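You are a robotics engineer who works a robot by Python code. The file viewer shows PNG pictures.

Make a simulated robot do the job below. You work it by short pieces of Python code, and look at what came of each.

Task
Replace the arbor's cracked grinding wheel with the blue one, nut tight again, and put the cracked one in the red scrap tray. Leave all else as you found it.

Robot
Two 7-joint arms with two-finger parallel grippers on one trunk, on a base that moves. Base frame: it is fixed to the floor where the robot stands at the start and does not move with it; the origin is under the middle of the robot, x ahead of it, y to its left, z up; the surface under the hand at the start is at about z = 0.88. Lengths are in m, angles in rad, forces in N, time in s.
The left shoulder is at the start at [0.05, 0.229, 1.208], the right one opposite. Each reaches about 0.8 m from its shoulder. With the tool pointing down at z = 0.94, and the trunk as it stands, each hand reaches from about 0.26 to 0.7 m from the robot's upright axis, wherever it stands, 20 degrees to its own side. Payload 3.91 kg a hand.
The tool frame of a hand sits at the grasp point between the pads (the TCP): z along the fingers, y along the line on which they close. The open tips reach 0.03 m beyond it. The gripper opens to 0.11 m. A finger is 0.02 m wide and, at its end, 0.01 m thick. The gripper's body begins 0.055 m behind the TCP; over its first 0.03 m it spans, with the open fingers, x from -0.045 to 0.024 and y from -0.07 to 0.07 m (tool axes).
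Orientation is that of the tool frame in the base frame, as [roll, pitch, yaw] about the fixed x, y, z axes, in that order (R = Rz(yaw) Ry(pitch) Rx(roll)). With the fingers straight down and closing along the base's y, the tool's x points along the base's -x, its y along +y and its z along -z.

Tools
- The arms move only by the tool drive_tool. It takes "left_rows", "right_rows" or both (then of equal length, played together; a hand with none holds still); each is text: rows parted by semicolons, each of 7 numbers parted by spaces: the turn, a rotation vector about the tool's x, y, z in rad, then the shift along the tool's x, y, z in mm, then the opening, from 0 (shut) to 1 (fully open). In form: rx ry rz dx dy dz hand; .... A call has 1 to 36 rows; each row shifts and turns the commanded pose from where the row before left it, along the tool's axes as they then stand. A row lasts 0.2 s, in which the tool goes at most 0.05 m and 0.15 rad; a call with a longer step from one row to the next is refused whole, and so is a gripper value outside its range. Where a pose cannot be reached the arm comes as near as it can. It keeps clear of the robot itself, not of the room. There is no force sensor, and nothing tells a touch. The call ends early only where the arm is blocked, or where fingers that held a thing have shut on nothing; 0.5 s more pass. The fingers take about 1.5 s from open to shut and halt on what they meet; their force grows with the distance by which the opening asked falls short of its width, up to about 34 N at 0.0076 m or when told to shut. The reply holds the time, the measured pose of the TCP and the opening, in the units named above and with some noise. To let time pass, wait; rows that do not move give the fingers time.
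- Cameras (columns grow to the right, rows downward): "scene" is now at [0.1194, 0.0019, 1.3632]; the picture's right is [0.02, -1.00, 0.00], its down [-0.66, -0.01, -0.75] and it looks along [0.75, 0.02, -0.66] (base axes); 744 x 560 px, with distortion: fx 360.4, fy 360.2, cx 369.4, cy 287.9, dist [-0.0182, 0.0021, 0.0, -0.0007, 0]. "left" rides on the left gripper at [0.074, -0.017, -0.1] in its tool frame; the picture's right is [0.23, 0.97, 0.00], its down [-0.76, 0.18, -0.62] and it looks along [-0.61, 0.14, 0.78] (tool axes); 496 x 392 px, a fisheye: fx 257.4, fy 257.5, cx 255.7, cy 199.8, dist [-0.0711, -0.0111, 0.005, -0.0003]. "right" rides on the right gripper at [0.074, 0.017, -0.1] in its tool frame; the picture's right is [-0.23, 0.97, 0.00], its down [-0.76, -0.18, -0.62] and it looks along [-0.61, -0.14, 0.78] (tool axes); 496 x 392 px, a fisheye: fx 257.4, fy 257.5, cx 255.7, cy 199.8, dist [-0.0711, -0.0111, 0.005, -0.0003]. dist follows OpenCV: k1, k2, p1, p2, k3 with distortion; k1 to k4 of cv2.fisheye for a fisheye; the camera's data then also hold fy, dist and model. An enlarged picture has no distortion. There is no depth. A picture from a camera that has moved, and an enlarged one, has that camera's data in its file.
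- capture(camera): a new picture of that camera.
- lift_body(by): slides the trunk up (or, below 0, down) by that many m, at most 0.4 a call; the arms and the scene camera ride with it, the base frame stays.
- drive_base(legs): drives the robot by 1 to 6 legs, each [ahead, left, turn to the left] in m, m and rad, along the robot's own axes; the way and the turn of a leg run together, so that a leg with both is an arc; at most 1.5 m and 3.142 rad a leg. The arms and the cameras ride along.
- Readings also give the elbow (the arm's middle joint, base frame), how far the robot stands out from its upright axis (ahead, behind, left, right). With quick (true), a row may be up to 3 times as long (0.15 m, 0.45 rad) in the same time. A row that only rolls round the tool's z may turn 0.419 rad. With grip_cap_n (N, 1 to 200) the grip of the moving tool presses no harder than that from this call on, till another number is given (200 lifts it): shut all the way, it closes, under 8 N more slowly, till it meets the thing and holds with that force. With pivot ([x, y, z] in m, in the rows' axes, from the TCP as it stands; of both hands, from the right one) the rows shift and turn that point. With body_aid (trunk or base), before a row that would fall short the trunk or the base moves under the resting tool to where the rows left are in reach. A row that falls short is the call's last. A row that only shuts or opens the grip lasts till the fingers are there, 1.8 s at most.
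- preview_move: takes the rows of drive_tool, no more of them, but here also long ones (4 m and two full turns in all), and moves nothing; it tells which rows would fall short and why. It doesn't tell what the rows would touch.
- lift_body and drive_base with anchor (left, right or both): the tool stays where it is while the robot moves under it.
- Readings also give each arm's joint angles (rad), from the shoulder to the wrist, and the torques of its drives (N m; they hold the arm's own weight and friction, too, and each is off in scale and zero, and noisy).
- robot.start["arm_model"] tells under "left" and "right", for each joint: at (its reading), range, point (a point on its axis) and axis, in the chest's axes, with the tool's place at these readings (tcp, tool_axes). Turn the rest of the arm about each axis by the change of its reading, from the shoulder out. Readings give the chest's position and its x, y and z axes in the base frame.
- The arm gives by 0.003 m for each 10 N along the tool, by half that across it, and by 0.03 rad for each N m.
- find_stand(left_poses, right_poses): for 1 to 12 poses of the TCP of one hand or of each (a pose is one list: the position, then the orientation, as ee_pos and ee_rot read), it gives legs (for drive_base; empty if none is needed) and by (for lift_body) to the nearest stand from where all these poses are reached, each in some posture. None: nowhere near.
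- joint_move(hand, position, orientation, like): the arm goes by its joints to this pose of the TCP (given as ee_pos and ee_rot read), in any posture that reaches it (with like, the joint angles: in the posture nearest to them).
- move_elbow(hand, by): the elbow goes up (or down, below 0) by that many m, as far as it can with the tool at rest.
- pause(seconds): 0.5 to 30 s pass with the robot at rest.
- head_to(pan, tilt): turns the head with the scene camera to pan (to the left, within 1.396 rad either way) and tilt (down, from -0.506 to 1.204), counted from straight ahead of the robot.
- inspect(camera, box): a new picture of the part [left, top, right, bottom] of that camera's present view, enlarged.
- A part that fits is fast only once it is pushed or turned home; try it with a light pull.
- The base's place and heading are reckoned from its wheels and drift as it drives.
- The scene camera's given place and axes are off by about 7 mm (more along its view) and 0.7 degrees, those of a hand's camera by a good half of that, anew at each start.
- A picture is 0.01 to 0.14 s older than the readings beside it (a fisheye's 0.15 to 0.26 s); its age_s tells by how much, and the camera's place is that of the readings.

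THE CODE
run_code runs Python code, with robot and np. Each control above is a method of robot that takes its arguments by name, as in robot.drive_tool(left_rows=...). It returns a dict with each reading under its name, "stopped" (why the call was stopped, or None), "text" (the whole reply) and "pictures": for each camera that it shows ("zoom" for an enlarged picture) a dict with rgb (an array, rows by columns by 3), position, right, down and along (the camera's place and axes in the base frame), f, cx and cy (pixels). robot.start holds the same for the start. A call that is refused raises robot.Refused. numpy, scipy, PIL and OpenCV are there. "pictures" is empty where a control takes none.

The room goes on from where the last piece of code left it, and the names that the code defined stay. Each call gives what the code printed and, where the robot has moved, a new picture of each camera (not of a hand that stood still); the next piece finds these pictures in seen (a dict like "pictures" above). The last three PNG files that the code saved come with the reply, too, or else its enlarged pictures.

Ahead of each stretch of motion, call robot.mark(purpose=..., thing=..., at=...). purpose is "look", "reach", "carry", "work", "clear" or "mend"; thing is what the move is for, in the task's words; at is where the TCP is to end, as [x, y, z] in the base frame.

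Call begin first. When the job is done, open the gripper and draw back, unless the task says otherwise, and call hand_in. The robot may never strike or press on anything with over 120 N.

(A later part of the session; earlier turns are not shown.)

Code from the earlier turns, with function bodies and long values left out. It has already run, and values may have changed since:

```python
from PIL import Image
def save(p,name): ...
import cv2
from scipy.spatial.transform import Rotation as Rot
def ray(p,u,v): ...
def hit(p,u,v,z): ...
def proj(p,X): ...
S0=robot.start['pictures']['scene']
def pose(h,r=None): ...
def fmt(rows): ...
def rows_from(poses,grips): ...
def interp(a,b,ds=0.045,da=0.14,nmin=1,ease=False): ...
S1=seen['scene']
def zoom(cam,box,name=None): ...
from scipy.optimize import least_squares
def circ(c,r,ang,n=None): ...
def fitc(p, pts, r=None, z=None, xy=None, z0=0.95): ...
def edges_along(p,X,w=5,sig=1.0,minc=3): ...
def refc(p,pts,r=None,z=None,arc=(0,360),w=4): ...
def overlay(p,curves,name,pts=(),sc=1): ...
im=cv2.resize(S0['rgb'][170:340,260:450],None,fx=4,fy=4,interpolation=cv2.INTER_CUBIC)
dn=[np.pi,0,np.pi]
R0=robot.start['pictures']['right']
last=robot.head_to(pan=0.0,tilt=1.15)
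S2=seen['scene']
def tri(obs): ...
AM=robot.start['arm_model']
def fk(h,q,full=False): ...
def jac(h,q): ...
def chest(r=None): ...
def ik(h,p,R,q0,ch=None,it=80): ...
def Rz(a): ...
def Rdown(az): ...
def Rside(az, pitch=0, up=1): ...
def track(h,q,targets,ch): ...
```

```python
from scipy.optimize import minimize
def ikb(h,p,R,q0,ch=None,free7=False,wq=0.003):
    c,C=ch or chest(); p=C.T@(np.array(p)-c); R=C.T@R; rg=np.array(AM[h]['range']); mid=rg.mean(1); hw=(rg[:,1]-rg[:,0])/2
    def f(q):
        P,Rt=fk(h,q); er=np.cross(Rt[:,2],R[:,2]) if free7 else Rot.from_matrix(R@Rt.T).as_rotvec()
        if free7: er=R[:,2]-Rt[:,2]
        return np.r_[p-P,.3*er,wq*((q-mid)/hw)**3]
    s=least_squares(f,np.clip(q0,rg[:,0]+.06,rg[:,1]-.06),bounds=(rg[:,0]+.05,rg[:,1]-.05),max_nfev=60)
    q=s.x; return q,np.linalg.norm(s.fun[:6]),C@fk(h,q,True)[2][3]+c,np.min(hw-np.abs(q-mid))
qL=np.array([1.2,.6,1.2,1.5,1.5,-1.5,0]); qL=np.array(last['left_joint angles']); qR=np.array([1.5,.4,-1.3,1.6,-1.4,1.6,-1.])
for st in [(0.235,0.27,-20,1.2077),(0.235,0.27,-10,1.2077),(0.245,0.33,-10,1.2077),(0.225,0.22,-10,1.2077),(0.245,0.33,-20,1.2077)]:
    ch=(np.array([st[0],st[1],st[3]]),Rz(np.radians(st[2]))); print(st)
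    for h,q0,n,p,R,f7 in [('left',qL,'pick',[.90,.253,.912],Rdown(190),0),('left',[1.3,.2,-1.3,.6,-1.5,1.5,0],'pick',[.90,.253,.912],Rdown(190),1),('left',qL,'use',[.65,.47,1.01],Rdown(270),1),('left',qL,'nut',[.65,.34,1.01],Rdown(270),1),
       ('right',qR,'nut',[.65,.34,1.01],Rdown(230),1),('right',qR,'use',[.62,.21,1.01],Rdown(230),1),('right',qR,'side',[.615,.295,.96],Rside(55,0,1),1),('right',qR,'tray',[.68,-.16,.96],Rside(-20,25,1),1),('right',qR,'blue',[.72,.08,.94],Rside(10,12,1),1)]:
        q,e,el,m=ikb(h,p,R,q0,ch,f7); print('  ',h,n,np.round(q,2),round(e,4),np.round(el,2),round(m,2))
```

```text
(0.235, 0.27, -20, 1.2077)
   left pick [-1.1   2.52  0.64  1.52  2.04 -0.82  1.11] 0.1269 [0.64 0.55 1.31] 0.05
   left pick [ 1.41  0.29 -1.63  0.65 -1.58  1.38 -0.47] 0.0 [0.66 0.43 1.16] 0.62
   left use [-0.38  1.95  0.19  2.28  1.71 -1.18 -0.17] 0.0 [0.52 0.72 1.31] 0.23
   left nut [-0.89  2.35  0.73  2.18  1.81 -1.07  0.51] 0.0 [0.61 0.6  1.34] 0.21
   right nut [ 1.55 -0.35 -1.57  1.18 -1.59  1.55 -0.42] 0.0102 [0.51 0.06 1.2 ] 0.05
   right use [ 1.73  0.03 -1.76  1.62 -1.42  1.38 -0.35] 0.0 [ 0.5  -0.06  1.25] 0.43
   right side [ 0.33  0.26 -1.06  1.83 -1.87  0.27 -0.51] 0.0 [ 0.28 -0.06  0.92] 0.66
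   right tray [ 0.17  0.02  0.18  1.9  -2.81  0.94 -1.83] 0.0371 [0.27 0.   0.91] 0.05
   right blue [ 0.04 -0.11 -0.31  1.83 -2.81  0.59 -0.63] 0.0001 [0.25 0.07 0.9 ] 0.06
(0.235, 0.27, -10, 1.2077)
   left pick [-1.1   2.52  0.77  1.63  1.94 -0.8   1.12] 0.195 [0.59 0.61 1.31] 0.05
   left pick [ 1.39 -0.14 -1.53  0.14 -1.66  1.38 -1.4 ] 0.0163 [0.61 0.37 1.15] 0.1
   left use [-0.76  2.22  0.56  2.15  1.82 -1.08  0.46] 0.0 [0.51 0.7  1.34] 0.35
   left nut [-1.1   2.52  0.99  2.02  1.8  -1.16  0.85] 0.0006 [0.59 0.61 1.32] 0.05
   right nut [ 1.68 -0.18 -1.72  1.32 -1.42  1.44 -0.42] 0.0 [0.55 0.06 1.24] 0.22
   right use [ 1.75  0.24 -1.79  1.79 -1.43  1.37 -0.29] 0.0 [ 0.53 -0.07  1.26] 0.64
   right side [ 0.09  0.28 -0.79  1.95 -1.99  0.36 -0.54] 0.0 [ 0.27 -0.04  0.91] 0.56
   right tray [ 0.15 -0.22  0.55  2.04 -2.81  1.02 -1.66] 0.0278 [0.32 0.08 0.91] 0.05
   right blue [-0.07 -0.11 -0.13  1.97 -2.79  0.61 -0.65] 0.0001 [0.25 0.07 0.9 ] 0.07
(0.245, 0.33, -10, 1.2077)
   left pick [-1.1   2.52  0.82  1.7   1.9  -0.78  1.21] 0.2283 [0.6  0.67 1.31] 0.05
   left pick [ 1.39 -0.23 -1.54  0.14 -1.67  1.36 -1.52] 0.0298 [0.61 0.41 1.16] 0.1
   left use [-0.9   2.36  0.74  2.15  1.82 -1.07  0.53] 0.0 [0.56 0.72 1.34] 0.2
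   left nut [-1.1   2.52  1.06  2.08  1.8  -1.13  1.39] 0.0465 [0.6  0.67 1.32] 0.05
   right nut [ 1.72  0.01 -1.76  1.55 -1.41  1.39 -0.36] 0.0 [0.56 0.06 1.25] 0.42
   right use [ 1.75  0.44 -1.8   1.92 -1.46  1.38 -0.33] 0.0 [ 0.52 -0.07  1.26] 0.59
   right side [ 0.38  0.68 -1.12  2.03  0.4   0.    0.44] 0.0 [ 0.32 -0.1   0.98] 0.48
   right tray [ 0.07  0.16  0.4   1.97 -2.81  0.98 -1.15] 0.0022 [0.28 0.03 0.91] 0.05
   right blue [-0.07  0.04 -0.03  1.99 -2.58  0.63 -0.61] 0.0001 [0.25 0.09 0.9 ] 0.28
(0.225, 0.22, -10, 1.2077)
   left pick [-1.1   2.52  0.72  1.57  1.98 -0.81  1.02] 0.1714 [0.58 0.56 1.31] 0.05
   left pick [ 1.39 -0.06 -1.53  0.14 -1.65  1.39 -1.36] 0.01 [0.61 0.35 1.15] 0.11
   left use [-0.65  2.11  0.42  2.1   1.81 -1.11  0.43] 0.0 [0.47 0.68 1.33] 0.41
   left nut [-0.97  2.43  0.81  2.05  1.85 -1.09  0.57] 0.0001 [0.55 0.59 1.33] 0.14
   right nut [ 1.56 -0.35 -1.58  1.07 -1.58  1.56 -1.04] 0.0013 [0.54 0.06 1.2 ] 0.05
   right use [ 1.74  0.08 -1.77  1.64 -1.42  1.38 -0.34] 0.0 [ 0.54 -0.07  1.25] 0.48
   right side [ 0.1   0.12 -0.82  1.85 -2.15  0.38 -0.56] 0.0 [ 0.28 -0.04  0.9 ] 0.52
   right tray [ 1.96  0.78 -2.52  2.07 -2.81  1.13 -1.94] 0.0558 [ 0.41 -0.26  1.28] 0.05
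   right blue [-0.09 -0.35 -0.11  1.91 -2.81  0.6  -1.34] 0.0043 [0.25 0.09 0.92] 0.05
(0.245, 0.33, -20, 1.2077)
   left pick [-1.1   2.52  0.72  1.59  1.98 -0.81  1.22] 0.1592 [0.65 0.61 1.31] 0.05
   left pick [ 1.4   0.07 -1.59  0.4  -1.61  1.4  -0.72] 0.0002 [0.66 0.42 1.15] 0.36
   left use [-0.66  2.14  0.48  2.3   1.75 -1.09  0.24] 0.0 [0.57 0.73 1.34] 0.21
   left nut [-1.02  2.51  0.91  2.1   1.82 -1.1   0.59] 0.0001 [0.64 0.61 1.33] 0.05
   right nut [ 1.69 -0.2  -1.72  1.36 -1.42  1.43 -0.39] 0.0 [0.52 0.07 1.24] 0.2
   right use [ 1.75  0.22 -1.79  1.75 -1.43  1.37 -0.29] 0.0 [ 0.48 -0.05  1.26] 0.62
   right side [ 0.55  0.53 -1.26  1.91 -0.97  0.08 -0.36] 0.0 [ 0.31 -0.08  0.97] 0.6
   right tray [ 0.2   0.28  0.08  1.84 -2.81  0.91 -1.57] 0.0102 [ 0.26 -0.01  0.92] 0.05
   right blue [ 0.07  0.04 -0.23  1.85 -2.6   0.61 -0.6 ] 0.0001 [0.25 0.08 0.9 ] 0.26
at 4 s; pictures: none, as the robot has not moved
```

```python
robot.mark(purpose="reach",thing="wrench",at=[0.711,0.486,1.119])
last=robot.drive_base(legs=[[0.176,0.280,-0.384]]); print(last['stopped'])
last=robot.head_to(pan=0.32,tilt=0.76); print(last['text'])
```

```text
None
time_s: 8.2
left_ee_pos: [0.7086, 0.4833, 1.1171]
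left_ee_rot: [3.142, -0.001, 2.752]
left_finger_gap: 0.11
left_joint angles: [-0.059, 1.934, 0.15, 1.967, 1.939, -1.508, 0.422]
left_joint torques: [5.06, 8.79, 6.0, -1.33, -0.03, -0.08, 0.08]
left_elbow: [0.49, 0.6898, 1.3225]
right_ee_pos: [0.4303, -0.2016, 1.1075]
right_ee_rot: [3.141, -0.002, 2.754]
right_finger_gap: 0.11
right_joint angles: [1.59, 1.316, -1.279, 2.101, -1.405, 1.836, -2.334]
right_joint torques: [6.79, -1.52, 6.12, 0.2, -0.08, 0.1, 0.06]
right_elbow: [0.1591, -0.3016, 1.2158]
trunk travel left (down, up): [-0.428, 0.075]
robot x, y, heading: [0.2237, 0.2382, -0.387]
stands out: [0.408, 0.295, 0.588, 0.589]
chest position: [0.2212, 0.2384, 1.2076]
chest axes: [[0.925, -0.3799, 0.0], [0.3799, 0.925, 0.0], [0.0, 0.0, 1.0]]
head pan, tilt: [0.319, 0.759]
at 8 s; pictures: scene, right, left
```

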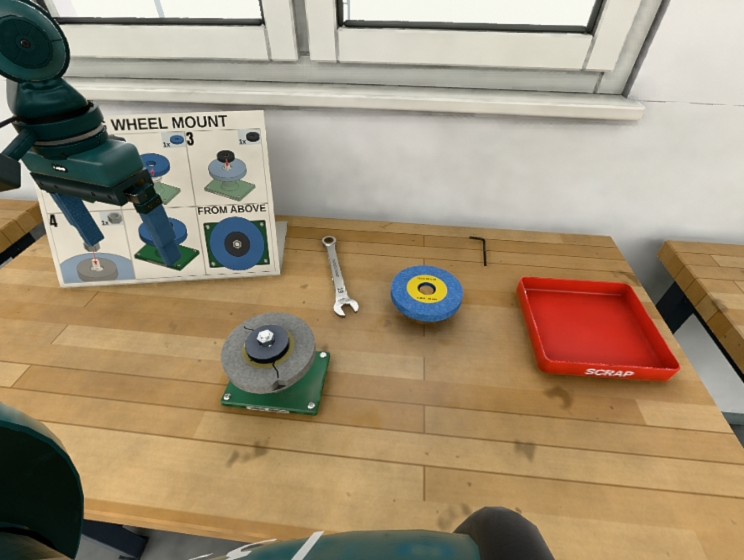

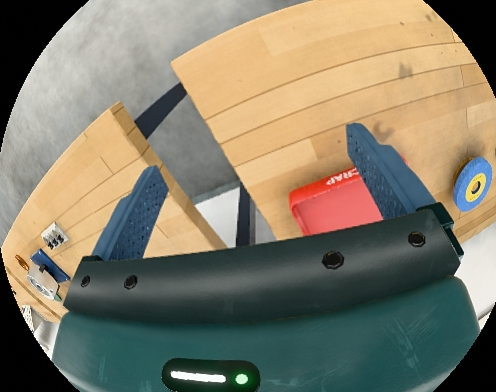

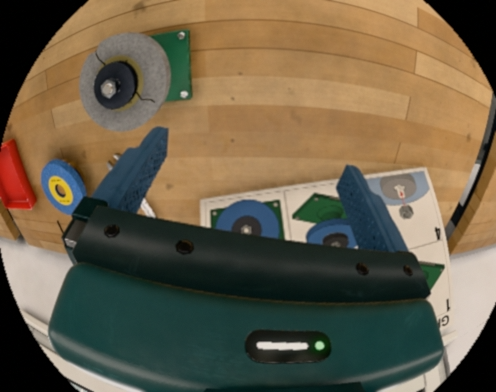

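```python
S3=seen['scene']; L3=seen['left']; R3=seen['right']; st3=last
s_arb=zoom('scene',[200,305,350,420],'a.png')
l_arb=zoom('left',[65,25,205,135],'b.png')
s_wr=zoom('scene',[280,230,400,322],'c.png')
s_nut=zoom('scene',[230,315,304,371],'s_nut.png')
l_nut=zoom('left',[80,58,150,113],'l_nut.png')
s_blue=zoom('scene',[380,258,474,329],'s_blue.png')
l_blue=zoom('left',[25,152,110,220],'l_blue.png')
r_blue=zoom('right',[420,150,496,216],'r_blue.png')
s_tray=zoom('scene',[510,265,690,395],'s_tray.png')
save(s_arb,'a.png');save(l_arb,'b.png');save(s_wr,'c.png')
```

```text
at 8 s; pictures: a.png, b.png, c.png
```

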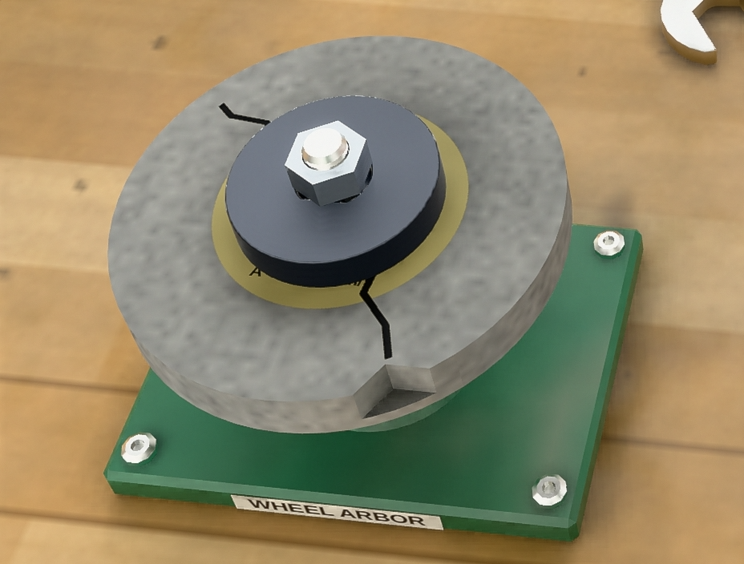

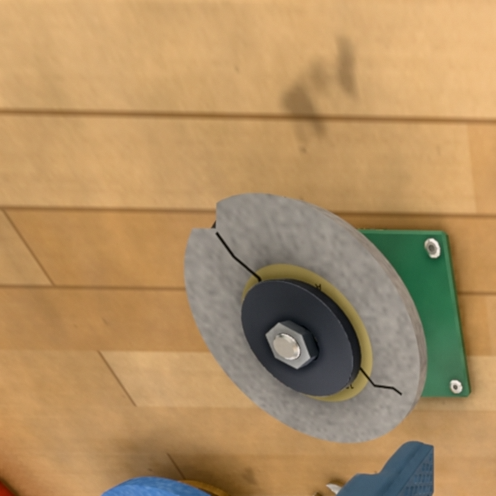

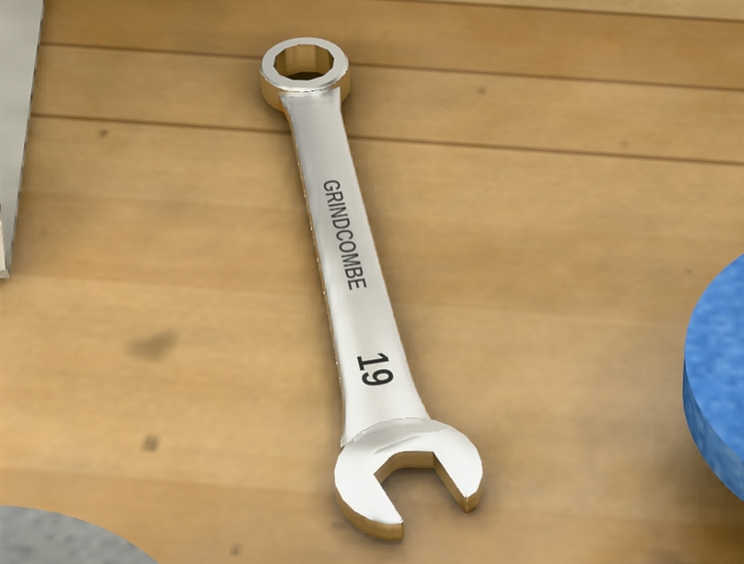

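View /workdir/runs/start0/s_nut.png

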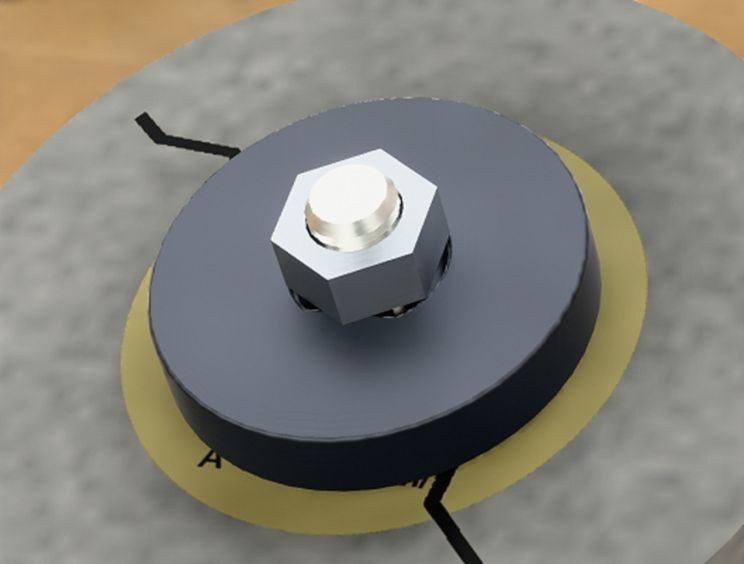

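View /workdir/runs/start0/l_nut.png

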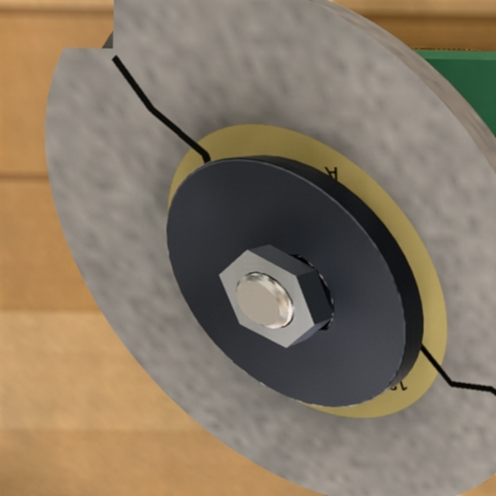

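```python
def camrel(p,h,r):
    P,R=pose(h,r); c,C=chest(r); Pf,Rf=fk(h,r[h+'_joint angles']); Pf=C@Pf+c; Rf=C@Rf
    print(h,'rel reading',R.T@(p['position']-P),'rel fk',Rf.T@(p['position']-Pf),'read-fk',P-Pf,R.T@p['along'])
camrel(robot.start['pictures']['left'],'left',robot.start); camrel(L3,'left',st3); camrel(l_nut,'left',st3)
camrel(robot.start['pictures']['right'],'right',robot.start); camrel(R3,'right',st3)
sn=[(271.5,240.5),(297.5,174),(380.5,148.5),(437,187.5),(413,253),(328,279.5)]
ln=[(298,277),(313.5,322),(285,348),(240,322),(219,274),(250,249)]
for k in range(6):
    print(k,[tri([(s_nut,*sn[i]),(l_nut,*ln[(i+k)%6])]) for i in range(6)][:6] if k==0 else '')
def fithex(p,pts,z=None,af=0.019,sgn=None):
    best=None
    for sg in (1,-1):
        def f(x):
            zz=z if z is not None else x[3]; r=(af/np.sqrt(3)) if z is None else x[3]
            return (proj(p,circ([x[0],x[1],zz],r,x[2]+sg*np.arange(len(pts))*np.pi/3))-np.array(pts)).ravel()
        H=np.array([hit(p,u,v,z or .985) for u,v in pts]); m=H.mean(0); d=H[0]-m
        s=least_squares(f,[m[0],m[1],np.arctan2(d[1],d[0]),.985 if z is None else .011])
        if best is None or s.cost<best.cost: best=s
    x=best.x; return x[[0,1,3]],np.degrees(x[2]),np.sqrt(np.mean(best.fun**2))
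print(fithex(s_nut,sn)); print(fithex(l_nut,ln))
print('screws',tri([(s_arb,138,445),(l_arb,431,248)]))
print('crack',tri([(s_nut,430,503),(l_nut,153,109)]),tri([(s_nut,159,139),(l_nut,451,384)]))
print('s wheel',refc(s_arb,[(108,245),(385,36),(568,170),(290,400),(200,100),(500,315),(150,345),(500,65)],r=0.062))
print('l wheel',refc(l_arb,[(184,265),(260,194),(420,365),(340,442),(240,380),(360,245),(205,335),(400,300)],r=0.062,w=3))
print('s label',refc(s_nut,[(121,360),(647,270),(340,534),(560,450),(180,480),(600,175)],r=0.035,arc=(90,290)))
for n,(u,v) in dict(ring=(303,60),t1=(402,523),t2=(467,496),b1=(374,474),b2=(433,452),sl=(318,240),sr=(372,240)).items(): print(n,hit(s_wr,u,v,0.889))
print('sill',tri([(S1,527,93),(S3,645,106)]),tri([(S1,527,108),(S3,640,119)]))
print('sheet',tri([(S1,221,94),(S3,263,110)]),tri([(S1,231,224),(S3,280,274)]))
```

```text
left rel reading [ 0.0736 -0.0175 -0.0988] rel fk [ 0.0731 -0.0187 -0.0999] read-fk [ 0.0005 -0.0009  0.0012] [-0.6064  0.1401  0.7827]
left rel reading [ 0.0747 -0.0168 -0.1008] rel fk [ 0.0743 -0.0167 -0.1003] read-fk [ 0.0004  0.0002 -0.0006] [-0.6068  0.1405  0.7823]
left rel reading [ 0.0747 -0.0168 -0.1008] rel fk [ 0.0743 -0.0167 -0.1003] read-fk [ 0.0004  0.0002 -0.0006] [-0.6068  0.1405  0.7823]
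right rel reading [ 0.0729  0.0174 -0.0984] rel fk [ 0.0724  0.0157 -0.1005] read-fk [ 0.0004 -0.002   0.002 ] [-0.6081 -0.1409  0.7813]
right rel reading [ 0.0746  0.0177 -0.1005] rel fk [ 0.074   0.019  -0.1014] read-fk [0.0011 0.0013 0.0007] [-0.607  -0.1429  0.7818]
0 [(array([0.6431, 0.3489, 0.9859]), [0.61, 0.61]), (array([0.6531, 0.3471, 0.9867]), [1.01, 1.01]), (array([0.6572, 0.3365, 0.9866]), [0.69, 0.69]), (array([0.6501, 0.3284, 0.9861]), [0.9, 0.9]), (array([0.6395, 0.3301, 0.986 ]), [0.72, 0.72]), (array([0.636 , 0.3407, 0.9858]), [0.8, 0.8])]
1 
2 
3 
4 
5 
(array([0.6452, 0.3375, 0.9887]), np.float64(109.93334019584361), np.float64(0.5948657039336845))
(array([0.6463, 0.3354, 0.9804]), np.float64(108.8411011012358), np.float64(1.1392742329470171))
screws (array([0.6146, 0.4048, 0.8983]), [0.0, 0.0])
crack (array([0.6078, 0.327 , 0.9737]), [1.87, 1.87]) (array([0.6726, 0.3701, 0.9754]), [1.08, 1.08])
s wheel (array([0.6434, 0.3369, 0.9696, 0.062 ]), np.float64(0.1731325646075456))
l wheel (array([0.6459, 0.337 , 0.9616, 0.062 ]), np.float64(0.1489726260410039))
s label (array([0.6465, 0.338 , 0.9653, 0.035 ]), np.float64(0.06604010417276925))
ring [0.9935 0.2661 0.889 ]
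t1 [0.7657 0.235  0.889 ]
t2 [0.7749 0.216  0.889 ]
b1 [0.7856 0.2428 0.889 ]
b2 [0.7934 0.2253 0.889 ]
sl [0.8928 0.26   0.889 ]
sr [0.8915 0.2423 0.889 ]
sill (array([ 0.9915, -0.3234,  1.162 ]), [4.09, 4.09]) (array([ 1.0062, -0.338 ,  1.131 ]), [0.82, 0.82])
sheet (array([1.0242, 0.3621, 1.1527]), [0.05, 0.05]) (array([0.8796, 0.3593, 0.8944]), [0.67, 0.67])
at 8 s; pictures: none, as the robot has not moved
```

```python
l_f1=zoom('left',[115,110,195,190],'a.png')
l_f2=zoom('left',[315,150,395,230],'b.png')
s_f=zoom('scene',[20,150,210,290],'c.png')
P,R=pose('left')
for p,s in ((l_f1,-1),(l_f2,1),(s_f,-1),(s_f,1)):
    print(proj(p,[P+R@np.array([x,s*y,.03]) for x,y in [(.01,.055),(-.01,.055),(.01,.065),(-.01,.065)]]))
```

```text
[[335.8862 186.1677]
 [336.42   332.3355]
 [247.5626 167.3924]
 [255.3938 316.5074]]
[[162.9558 144.3169]
 [ 94.2333 272.9057]
 [238.5875 160.3942]
 [164.8949 286.7091]]
[[583.4718 461.3176]
 [627.4182 423.055 ]
 [610.2074 467.8919]
 [653.5381 429.2207]]
[[307.3173 393.4113]
 [357.1017 359.2458]
 [283.7358 387.6126]
 [333.9745 353.7866]]
at 8 s; pictures: a.png, b.png, c.png
```

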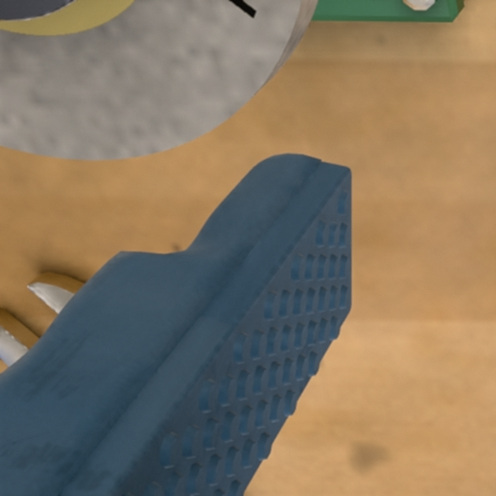

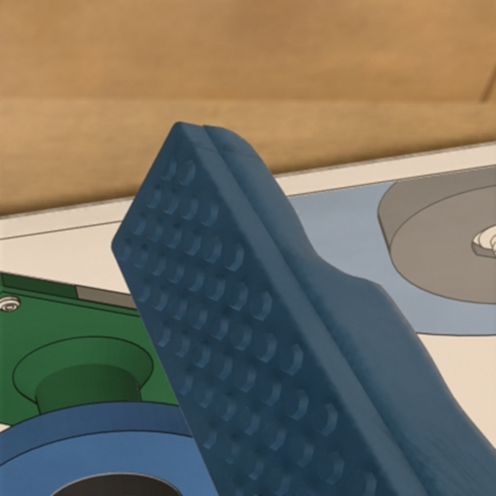

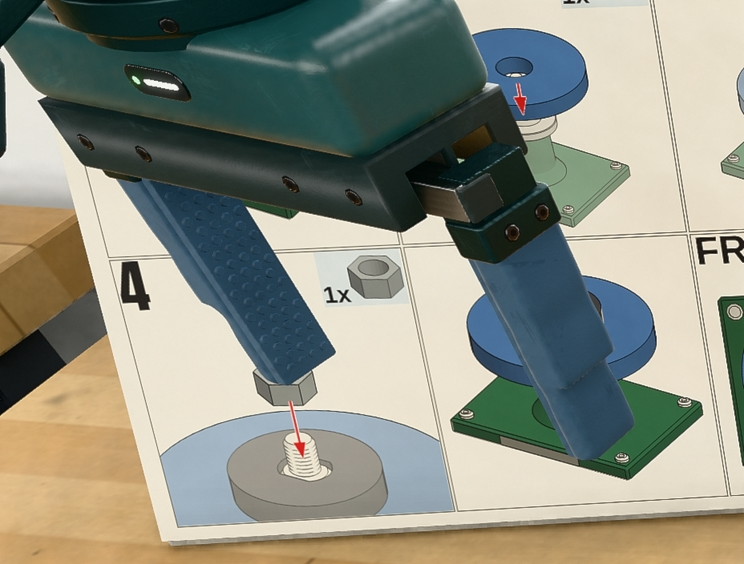

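```python
def axes(p): return np.stack([p['right'],p['down'],p['along']],1)
def orth(M): U,_,V=np.linalg.svd(M); return U@V
MNT={'left':(np.array([.074,-.017,-.1]),orth(pose('left',st3)[1].T@axes(L3)+pose('left',robot.start)[1].T@axes(robot.start['pictures']['left']))),
     'right':(np.array([.074,.017,-.1]),orth(pose('right',st3)[1].T@axes(R3)+pose('right',robot.start)[1].T@axes(robot.start['pictures']['right'])))}
COR={'left':np.zeros(6),'right':np.zeros(6),'scene':np.zeros(6)}
VIEWS={}; VERR={}
def tag(p,cam,parent,r):
    key=(cam,r['time_s'])
    if key not in VIEWS:
        if cam=='scene': VIEWS[key]=(np.array(parent['position']),orth(axes(parent)))
        else:
            Rt=orth(axes(parent)@MNT[cam][1].T); Pc=parent['position']-Rt@MNT[cam][0]
            VIEWS[key]=((Pc+pose(cam,r)[0])/2,Rt)
    p['key']=key; p['loc']=orth(axes(parent)).T@orth(axes(p)); p['r']={k:v for k,v in r.items() if k not in('pictures','text')}
    return p
def shot(cam,box=None,name=None):
    par=robot.capture(camera=cam)['pictures'][cam]
    p=zoom(cam,box) if box is not None else par
    if name: save(p,name)
    return tag(p,cam,par,last)
def vpose(key,verr=None):
    P,R=VIEWS[key]; e=(VERR if verr is None else verr).get(key,np.zeros(6))
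    return P+e[:3],Rot.from_rotvec(e[3:]).as_matrix()@R
def cal(p,cor=None,verr=None,tool=False,at=None):
    cam=p['key'][0]; c=(cor or COR)[cam]; P,R=vpose(p['key'],verr)
    if tool: P,R=np.zeros(3),np.eye(3)
    if at is not None: P,R=at
    mp,mR=MNT.get(cam,(np.zeros(3),np.eye(3)))
    Ax=R@mR@Rot.from_rotvec(c[3:]).as_matrix()@p['loc']; q=dict(p)
    q.update(position=P+R@(mp+c[:3]),right=Ax[:,0],down=Ax[:,1],along=Ax[:,2]); return q
for p in (s_arb,s_wr,s_nut,s_blue,s_tray,s_f,S3): tag(p,'scene',S3,st3)
for p in (l_arb,l_nut,l_blue,l_f1,l_f2,L3): tag(p,'left',L3,st3)
for p in (r_blue,R3): tag(p,'right',R3,st3)
r_f1=shot('right',[110,150,190,230],'a.png'); r_f2=shot('right',[325,110,405,190],'b.png')
a=pose('left'); w=(np.array([.73,.33,1.09]),Rdown(180)); b=(np.array([.90,.253,.99]),Rdown(190))
P=[a]+interp(a,w)+interp(w,b); print(robot.preview_move(left_rows=fmt(rows_from(P,[1]*99)))['text'])
q1=ikb('left',*w,[1.5,1.2,-1.4,1.8,1.6,-1.6,1.])
print(q1)
for t in np.linspace(0,1,9):
    q=np.array(last['left_joint angles'])*(1-t)+q1[0]*t; Pf,Rf,pts,_=fk('left',q,True); c,C=chest(); print(C@Pf+c,C@Rf[:,2],C@pts[3]+c)
print(ikb('left',[.92,.256,.912],Rdown(190),[1.5,.3,-1.4,.8,1.6,-1.6,1.]))
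```

```text
left hand would fall short: row 8, 9 (row 8: joint 1, 2 at its end (1 is at the shoulder); short by 0.023 m and 0.017 rad; another posture of the arm reaches the last pose; with body_aid the robot looks for a place from which the rows are in reach)
(array([ 1.8864,  1.0311, -1.7343,  1.8653,  1.7562, -1.6278,  1.2159]), np.float64(1.7146602406442087e-05), array([0.6075, 0.6039, 1.2592]), np.float64(0.379359909945546))
[0.7082 0.4831 1.1177] [-0.0001 -0.001  -1.    ] [0.4886 0.6883 1.3191]
[0.7057 0.5018 1.102 ] [-0.0156 -0.0918 -0.9957] [0.4741 0.7072 1.2851]
[0.7047 0.4993 1.0817] [-0.0416 -0.1824 -0.9823] [0.4735 0.7152 1.2484]
[0.7064 0.4785 1.0637] [-0.0756 -0.254  -0.9642] [0.4863 0.7124 1.2158]
[0.7098 0.4452 1.0528] [-0.1111 -0.2905 -0.9504] [0.5096 0.7    1.1934]
[0.7135 0.4068 1.0507] [-0.1358 -0.2822 -0.9497] [0.539  0.6801 1.1854]
[0.717  0.371  1.0569] [-0.1336 -0.227  -0.9647] [0.569  0.6555 1.1942]
[0.7217 0.344  1.07  ] [-0.09   -0.1299 -0.9874] [0.5936 0.6292 1.2196]
[0.73 0.33 1.09] [ 0. -0. -1.] [0.6075 0.6039 1.2592]
(array([ 1.3419,  0.3252, -1.3553,  0.4934,  1.3443, -1.4462,  0.7232]), np.float64(5.255931280956658e-05), array([0.6562, 0.3944, 1.1437]), np.float64(0.4584699170338643))
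at 8 s; pictures: scene, a.png, b.png
```

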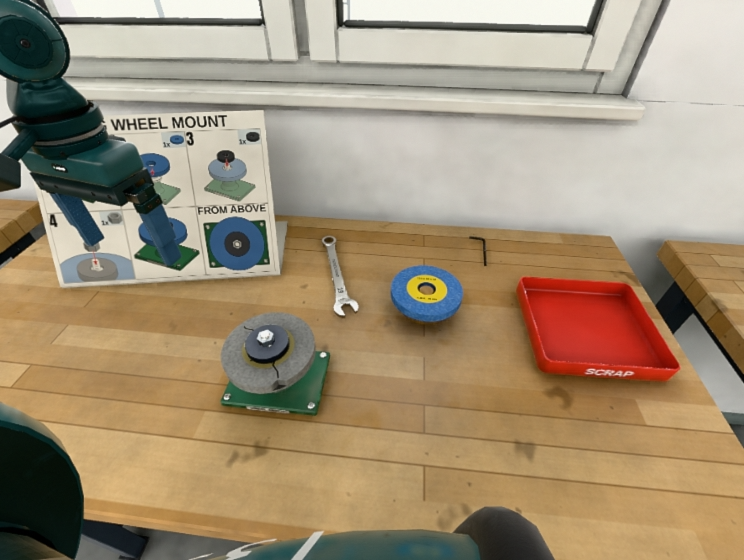

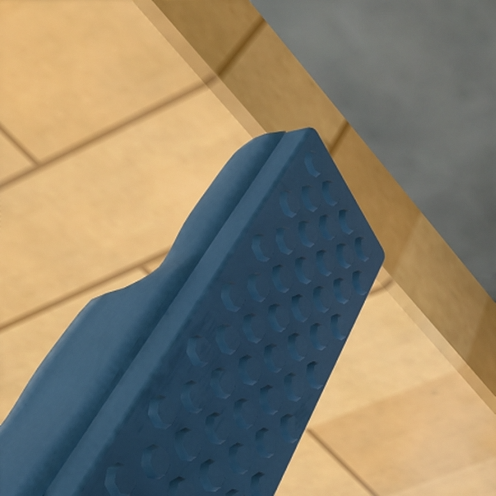

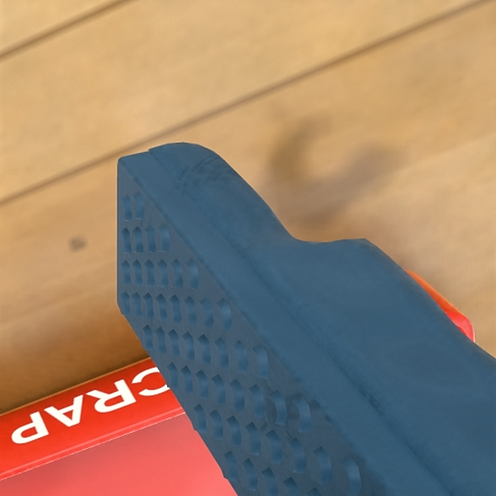

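```python
def eul(R): return [float(x) for x in Rot.from_matrix(R).as_euler('xyz')]
def fl(v): return [round(float(x),4) for x in v]
CMD={'left':pose('left'),'right':pose('right')}; GRIP={'left':1.0,'right':1.0}
def brief(h):
    r=last; P,R=pose(h)
    print('t',r['time_s'],'stopped',r['stopped'],h,P,'rot',r[h+'_ee_rot'],'xaz %.2f'%(np.degrees(np.arctan2(R[1,0],R[0,0]))%360),'gap',r[h+'_finger_gap'],'\n  q',r[h+'_joint angles'],'tau',r[h+'_joint torques'],'\n  elbow',r[h+'_elbow'],'chest',r['chest position'],'err',(P-CMD[h][0])*1000,np.degrees(Rot.from_matrix(R@CMD[h][1].T).as_rotvec()))
w=(np.array([.73,.33,1.10]),Rdown(182))
robot.mark(purpose="reach",thing="wrench",at=fl(w[0]))
last=robot.joint_move(hand='left',position=fl(w[0]),orientation=eul(w[1]),like=[1.89,1.03,-1.73,1.87,1.76,-1.63,1.22]); CMD['left']=w; brief('left')
l2_nut=shot('left',None,'a.png')
def around(cam,X,half,name=None):
    par=shot(cam); uv=proj(cal(par),X)[0]; H,W=par['rgb'].shape[:2]
    hx=half*(1.32 if cam=='scene' else 1); u=np.clip(uv[0],hx,W-hx); v=np.clip(uv[1],half,H-half)
    return shot(cam,[u-hx,v-half,u+hx,v+half],name)
l2_arb=around('left',[.646,.338,.97],85,'a.png'); l2_nut=around('left',[.646,.338,.984],40,'b.png'); l2_jaw=around('left',[.785,.23,.889],40,'c.png')
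```

```text
t 12.5 stopped None left [0.7298 0.3308 1.1   ] rot [3.139, 0.0, -3.104] xaz 182.15 gap 0.11 
  q [1.852, 1.028, -1.66, 1.859, 1.752, -1.677, 1.26] tau [8.98, -2.19, 6.69, 0.04, -0.1, 0.03, 0.09] 
  elbow [0.6091, 0.6034, 1.2556] chest [0.2214, 0.2383, 1.2079] err [-0.2  0.8  0. ] [0.1485 0.0054 0.1539]
at 12 s; pictures: scene, left, a.png, b.png, c.png
```

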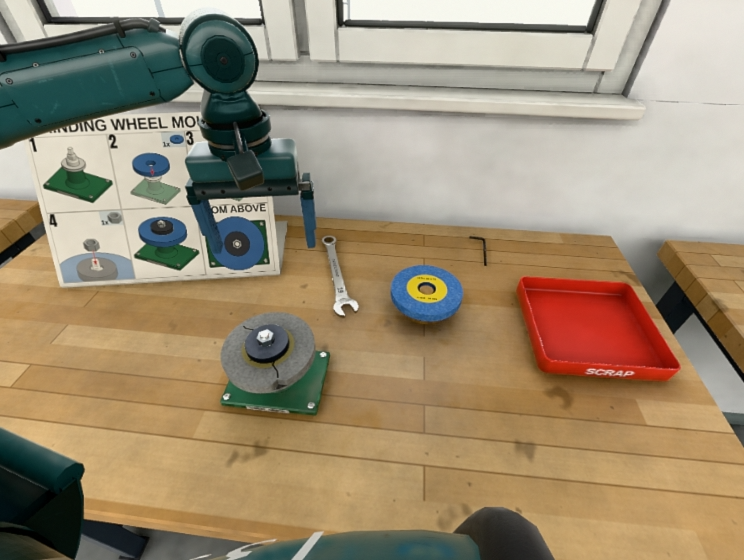

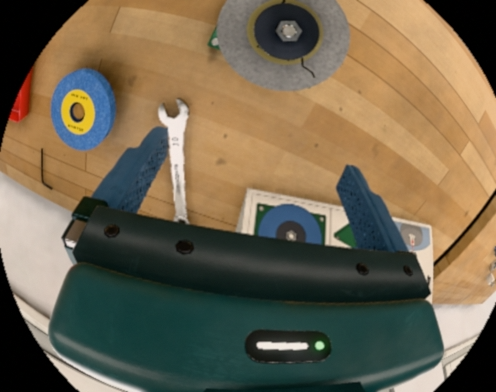

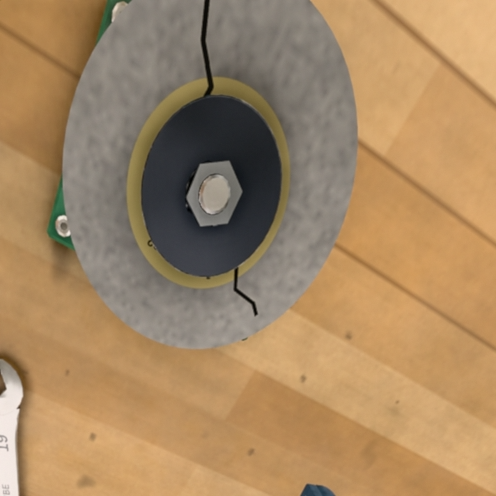

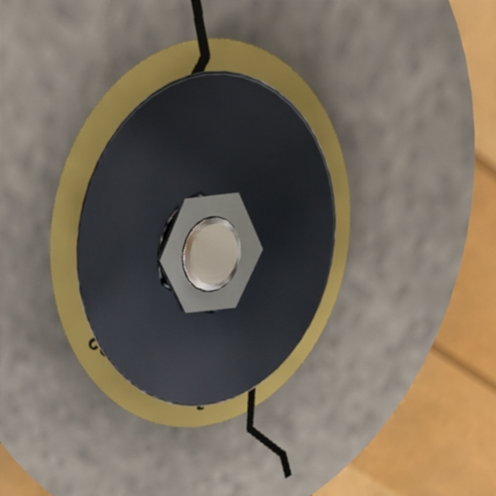

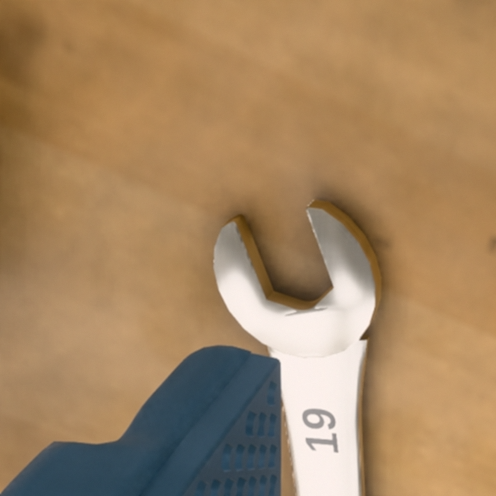

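```python
l2_blue=around('left',[.787,.09,.928],52,'a.png')
s2_f=shot('scene',[185,170,335,283],'b.png')
l2_sh=around('left',[.88,.25,.889],60,'c.png')
```

```text
at 12 s; pictures: a.png, b.png, c.png
```

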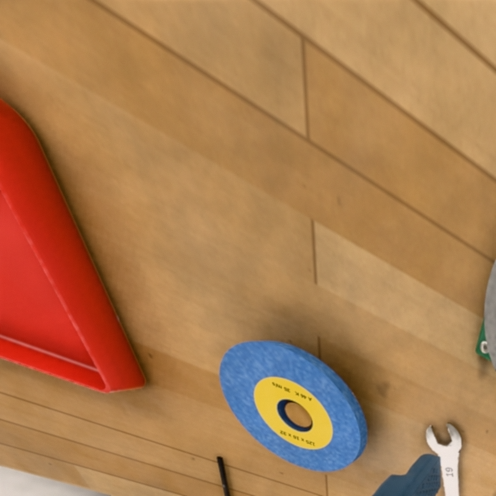

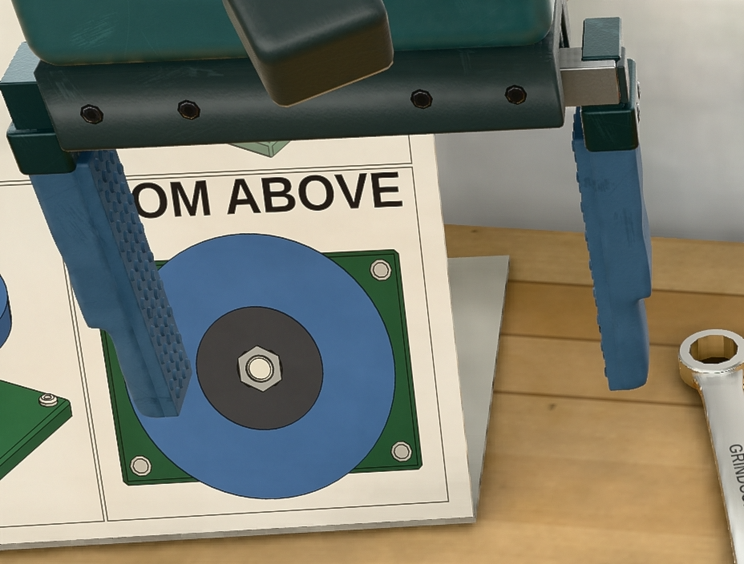

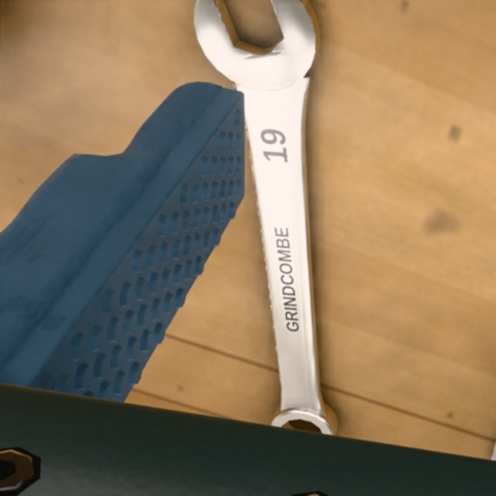

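View /workdir/runs/start0/r_blue.png

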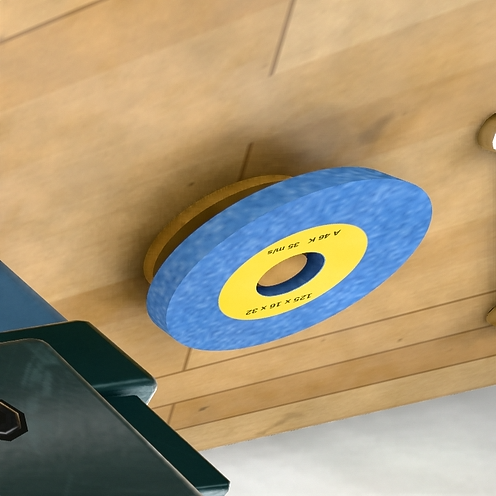

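View /workdir/runs/start0/s_blue.png

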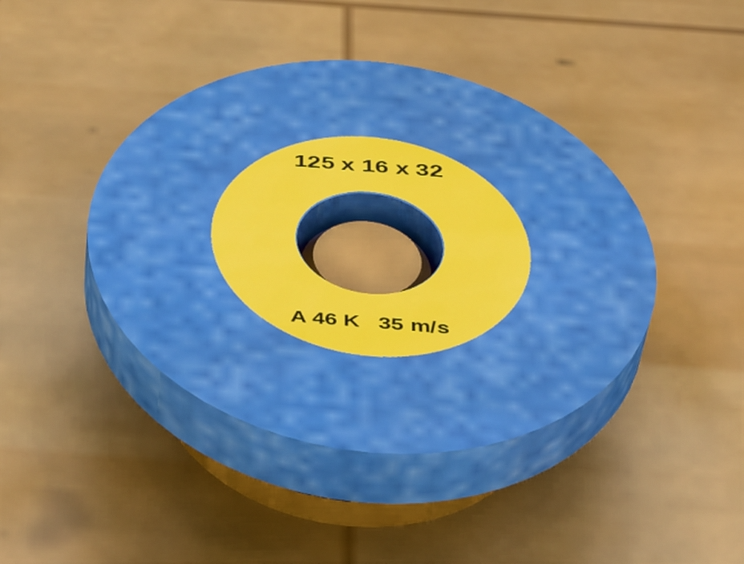

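```python
PAR={}; PRI={}; OBS=[]
def pin(p,X):
    c=(np.atleast_2d(X)-p['position'])@axes(p); return c[:,:2]/c[:,2:]*p['f']+[p['cx'],p['cy']]
def rays(p,uv):
    uv=np.atleast_2d(np.array(uv,float)); return np.c_[(uv-[p['cx'],p['cy']])/p['f'],np.ones(len(uv))]@axes(p).T
def hits(p,uv,z):
    d=rays(p,uv); return p['position']+d*((z-p['position'][2])/d[:,2])[:,None]
def obs_fn(name,p,fn,uv,sig=1.0): OBS.append((name,p,lambda q,par,ve:((pin(q,fn(par,ve))-np.array(uv))/sig).ravel()))
def obs_pt(name,p,uv,sig=1.2,z=0.95):
    if name not in PAR: PAR[name]=hit(cal(p),*uv,z)
    obs_fn(name,p,lambda par,ve:par[name],uv,sig)
def obs_circ(name,p,fn,E,sig=1.0):
    E=np.array(E); w=np.sqrt(6/len(E))/sig
    def f(q,par,ve):
        c,r=fn(par); H=hits(q,E,c[2]); d=H-c; N=c+d/np.linalg.norm(d,axis=1)[:,None]*r
        a=pin(q,N); t=pin(q,N+np.cross([0,0,1.],d)*.01)-a; t/=np.linalg.norm(t,axis=1)[:,None]; e=E-a
        res=e[:,0]*t[:,1]-e[:,1]*t[:,0]; return w*np.sign(res)*np.sqrt(2*(np.sqrt(1+res**2)-1))
    OBS.append((name,p,f))
def cedges(p,pts,r=None,z=None,arcs=[(0,360)],w=3):
    c,e=fitc(p,pts,r,z)
    for _ in range(2):
        E=np.vstack([edges_along(p,circ(c[:3],c[3],np.radians(np.linspace(*a,40))),w=w) for a in arcs]); c,e=fitc(p,E,r,z)
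    return E
def BA(verbose=True):
    keys=sorted({o[1]['key'] for o in OBS}); names=list(PAR); cams=list(COR)
    x0=np.concatenate([COR[c] for c in cams]+[VERR.get(k,np.zeros(6)) for k in keys]+[np.atleast_1d(PAR[n]) for n in names])
    def un(x):
        i=0; cor={};ve={};par={}
        for c in cams: cor[c]=x[i:i+6]; i+=6
        for k in keys: ve[k]=x[i:i+6]; i+=6
        for n in names: m=np.size(PAR[n]); par[n]=x[i:i+m]; i+=m
        return cor,ve,par
    def f(x,parts=False):
        cor,ve,par=un(x); out=[]; cache={}
        for n,p,fn in OBS:
            if id(p) not in cache: cache[id(p)]=cal(p,cor,ve)
            out.append(fn(cache[id(p)],par,ve))
        if parts: return out
        for c in cams: out.append(cor[c]/(np.r_[[.006]*3,[.012]*3]*(1 if c=='scene' else .55)))
        for k in keys: out.append(ve[k]/(np.r_[[.0004]*3,[.0007]*3] if k[0]=='scene' else np.r_[[.0007]*3,[.0012]*3]))
        for n,(m,s) in PRI.items(): out.append((par[n]-m)/s)
        return np.concatenate(out)
    s=least_squares(f,x0,x_scale=1e-3,max_nfev=25,method='trf'); cor,ve,par=un(s.x); COR.update(cor); VERR.update(ve); PAR.update(par)
    sd=un(np.sqrt(np.diag(np.linalg.pinv(s.jac.T@s.jac))))
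    print('cost',s.cost); print([(o[0],o[1]['key'],round(float(np.linalg.norm(r)),1)) for o,r in zip(OBS,f(s.x,True)) if np.linalg.norm(r)>2.5])
    if verbose:
        for c in cams: print(c,COR[c],'+-',sd[0][c])
        for n in names: print(n,PAR[n],'+-',sd[2][n])
def prior(n,m,s): PAR[n]=np.array(m,float); PRI[n]=(np.array(m,float),np.array(s,float))
prior('tip',[.01,.055,.03],[.0004,.0004,.0005])
def tipobs(p,hkey,sx,sy,uv,sig=1.5):
    def fn(par,ve):
        P,R=vpose(hkey,ve); return P+R@(par['tip']*[sx,sy,1])
    obs_fn('tip',p,fn,uv,sig)
kl=l_f1['key']; kr=r_f1['key']; kl2=l2_nut['key']
tipobs(l_f1,kl,1,-1,(352,167));tipobs(l_f1,kl,-1,-1,(351.5,309));tipobs(l_f2,kl,1,1,(177,121));tipobs(l_f2,kl,-1,1,(110,246))
tipobs(r_f1,kr,1,-1,(315,127));tipobs(r_f1,kr,-1,-1,(385.5,257));tipobs(r_f2,kr,1,1,(117.5,157));tipobs(r_f2,kr,-1,1,(118,304))
tipobs(s_f,kl,-1,1,(336,353),2);tipobs(s_f,kl,1,1,(288,387),2)
tipobs(s2_f,kl2,1,1,(179,416));tipobs(s2_f,kl2,-1,1,(191,378),2);tipobs(s2_f,kl2,1,-1,(609,391))
prior('nut',[.646,.338,.984,np.radians(109),.011],[1,1,1,1,.0002])
def hexobs(p,uv,name='nut',sig=1.0):
    n=PAR[name]; C=circ(n[:3],n[4],n[3]+np.arange(6)*np.pi/3); U=pin(cal(p),C); U=U-U.mean(0)+np.mean(uv,0)
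    idx=np.array([np.argmin(np.linalg.norm(U-u,axis=1)) for u in np.array(uv)])
    obs_fn(name,p,lambda par,ve:circ(par[name][:3],par[name][4],par[name][3]+idx*np.pi/3),uv,sig)
hexobs(s_nut,sn);hexobs(l_nut,ln);hexobs(l2_nut,[(184,198),(239,193),(263,249),(236,308),(185,312.5),(160,259)])
prior('blue',[.787,.09,.928],[1,1,1]); prior('grey',[.646,.338,.965],[1,1,1]); prior('rad',[.035,.062,.016],[.001,.0005,.0005]); prior('fl',[.646,.338,.975,.029],[1,1,1,1])
lab=lambda n,i:(lambda par:(par[n],par['rad'][i]))
obs_circ('bl',s_blue,lab('blue',0),cedges(s_blue,[(211,235),(360,136),(531,258),(385,357)],z=.928))
obs_circ('bo',s_blue,lab('blue',1),cedges(s_blue,[(87,235),(340,60),(657,280),(400,453),(160,110),(570,140)],z=.928))
obs_circ('bb',s_blue,lab('blue',2),cedges(s_blue,[(296,238),(365,191),(444,247),(375,294)],z=.928))
obs_circ('bl',r_blue,lab('blue',0),cedges(r_blue,[(218,302),(342,223),(368,240),(245,320),(275,243),(315,297)],z=.928))
obs_circ('bl',l2_blue,lab('blue',0),cedges(l2_blue,[(254,394),(274,376),(333,431),(312,449)],z=.928,w=2.5))
obs_circ('go',s_arb,lab('grey',1),cedges(s_arb,[(108,245),(385,36),(568,170),(290,400),(200,100),(500,315),(150,345),(500,65)],z=.965,arcs=[(-150,180)]))
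obs_circ('go',l_arb,lab('grey',1),cedges(l_arb,[(184,265),(260,194),(420,365),(340,442),(240,380),(360,245),(205,335),(400,300)],z=.965,arcs=[(-150,180)]))
obs_circ('go',l2_arb,lab('grey',1),cedges(l2_arb,[(63,165),(195,349),(357,130),(100,300),(310,280),(335,35),(90,55)],z=.965,arcs=[(-130,130)]))
obs_circ('gl',l2_nut,lab('grey',0),cedges(l2_nut,[(51,250),(225,38),(351,215),(180,427)],z=.965))
obs_circ('gl',s_nut,lab('grey',0),cedges(s_nut,[(121,360),(647,270),(340,534),(560,450),(180,480),(600,175)],z=.965,arcs=[(90,290)]))
flf=lambda par:(par['fl'][:3],par['fl'][3])
obs_circ('fl',s_nut,flf,cedges(s_nut,[(149,310),(410,97),(588,225),(315,438),(230,165),(510,360)],z=.975),2)
obs_circ('fl',l_nut,flf,cedges(l_nut,[(167,230),(235,160),(407,335),(335,406),(340,212),(220,345)],z=.975),2)
obs_circ('fl',l2_nut,flf,cedges(l2_nut,[(78,255),(222,71),(333,225),(190,404)],z=.975),2)
for n,a,b in [('t1',(402,523),(305.5,208.5)),('t2',(467,496),(235,222)),('b1',(374,474),(332,288)),('b2',(433,452),(267,299))]: obs_pt(n,s_wr,a,1.5,.889); obs_pt(n,l2_jaw,b,1.5,.889)
obs_pt('t1b',s_wr,(403,539),1.5,.88); obs_pt('t1b',l2_jaw,(315,199),1.5)
obs_pt('spot',s_wr,(151,443),1.5,.88); obs_pt('spot',l2_sh,(455,133),1.5)
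for n,a,b,c in [('c1',(430,503),(153,109),(205,57)),('c2',(159,139),(451,384),(250,430))]: obs_pt(n,s_nut,a,2); obs_pt(n,l_nut,b,2); obs_pt(n,l2_nut,c,2)
import time; t=time.time(); BA(); print(time.time()-t)
```

```text
cost 473.00434765799827
[('tip', ('scene', 12.5), 2.6), ('nut', ('left', 8.2), 5.7), ('nut', ('left', 12.5), 5.0), ('go', ('left', 8.2), 3.2), ('c1', ('left', 8.2), 16.6), ('c1', ('left', 12.5), 15.1), ('c2', ('scene', 8.2), 8.7), ('c2', ('left', 8.2), 4.4), ('c2', ('left', 12.5), 13.5)]
left [-0.0016 -0.003  -0.0038 -0.0008  0.0092  0.0065] +- [0.0006 0.0006 0.0008 0.004  0.003  0.0015]
right [-0.0073  0.0019  0.0047  0.0046 -0.0032  0.0015] +- [0.0006 0.0006 0.0008 0.0042 0.0032 0.0015]
scene [ 0.0006 -0.0023  0.0051 -0.0063  0.0012  0.0006] +- [0.0015 0.0016 0.0016 0.003  0.0028 0.0021]
tip [0.0096 0.0555 0.03  ] +- [0.0001 0.0002 0.0005]
nut [0.6477 0.336  0.9838 1.9133 0.011 ] +- [0.0007 0.0006 0.001  0.0043 0.0001]
blue [0.7864 0.0881 0.921 ] +- [0.0013 0.0011 0.0015]
grey [0.6474 0.3359 0.9629] +- [0.0008 0.0006 0.001 ]
rad [0.035  0.0623 0.0162] +- [0.0001 0.0002 0.0001]
fl [0.6476 0.336  0.9737 0.0286] +- [0.0008 0.0006 0.001  0.0001]
t1 [0.7671 0.2331 0.8837] +- [0.0014 0.0009 0.0019]
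t2 [0.7759 0.2146 0.8835] +- [0.0015 0.0009 0.002 ]
b1 [0.7867 0.2411 0.8836] +- [0.0016 0.0009 0.0021]
b2 [0.7948 0.2236 0.8832] +- [0.0016 0.0009 0.0021]
t1b [0.7664 0.2335 0.8771] +- [0.0015 0.0009 0.002 ]
spot [0.8103 0.3087 0.877 ] +- [0.0021 0.0009 0.0026]
c1 [0.6131 0.3247 0.9681] +- [0.0008 0.0006 0.0011]
c2 [0.6755 0.3671 0.9693] +- [0.0008 0.0006 0.0011]
2.975804090499878
at 12 s; pictures: none, as the robot has not moved
```

```python
OBS=[o for o in OBS if o[0] not in('c1','c2')]; PAR.pop('c1');PAR.pop('c2')
BA()
zt=PAR['t1'][2]
for n,(u,v) in dict(ring=(303,60),sl0=(291,115),sr0=(342,115),sl=(319,240),sr=(371,240),sl2=(340,350),sr2=(401,345)).items(): print(n,hit(cal(s_wr),u,v,zt-.001))
for n,(u,v) in dict(a=(281,390),b=(316,390),c=(264,240),d=(305,240)).items(): print(n,hit(cal(l2_sh),u,v,zt-.001))
```

```text
cost 34.91735714407381
[('tip', ('scene', 12.5), 2.5), ('nut', ('left', 8.2), 4.4)]
left [-0.0012 -0.0016 -0.0039 -0.0012  0.0008  0.0046] +- [0.0006 0.0005 0.0008 0.0039 0.0028 0.0015]
right [-0.007   0.0015  0.0047  0.003  -0.0003  0.0025] +- [0.0006 0.0006 0.0008 0.0042 0.0032 0.0015]
scene [ 0.0021 -0.0028  0.0041 -0.0071 -0.0001 -0.0013] +- [0.0015 0.0016 0.0016 0.0028 0.0027 0.0021]
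tip [0.0097 0.0555 0.03  ] +- [0.0001 0.0002 0.0005]
nut [0.6474 0.3352 0.9852 1.9127 0.011 ] +- [0.0007 0.0006 0.001  0.0043 0.0001]
blue [0.7853 0.088  0.9236] +- [0.0013 0.0011 0.0015]
grey [0.6473 0.3352 0.9636] +- [0.0008 0.0006 0.001 ]
rad [0.0349 0.0622 0.0162] +- [0.0001 0.0002 0.0001]
fl [0.6473 0.3352 0.9751 0.0286] +- [0.0007 0.0006 0.001  0.0001]
t1 [0.7659 0.2324 0.8864] +- [0.0014 0.0008 0.0019]
t2 [0.7745 0.214  0.8864] +- [0.0014 0.0009 0.0019]
b1 [0.7852 0.2403 0.8867] +- [0.0015 0.0009 0.002 ]
b2 [0.7931 0.223  0.8863] +- [0.0016 0.0009 0.002 ]
t1b [0.7652 0.2328 0.8799] +- [0.0014 0.0009 0.0019]
spot [0.8084 0.3076 0.8802] +- [0.0021 0.0009 0.0026]
ring [0.9918 0.2637 0.8854]
sl0 [0.9598 0.2675 0.8854]
sr0 [0.9586 0.2497 0.8854]
sl [0.8924 0.2573 0.8854]
sr [0.8913 0.2403 0.8854]
sl2 [0.8397 0.2504 0.8854]
sr2 [0.8407 0.2315 0.8854]
a [0.9599 0.2504 0.8854]
b [0.9556 0.267  0.8854]
c [0.8749 0.2379 0.8854]
d [0.8705 0.2549 0.8854]
at 12 s; pictures: none, as the robot has not moved
```

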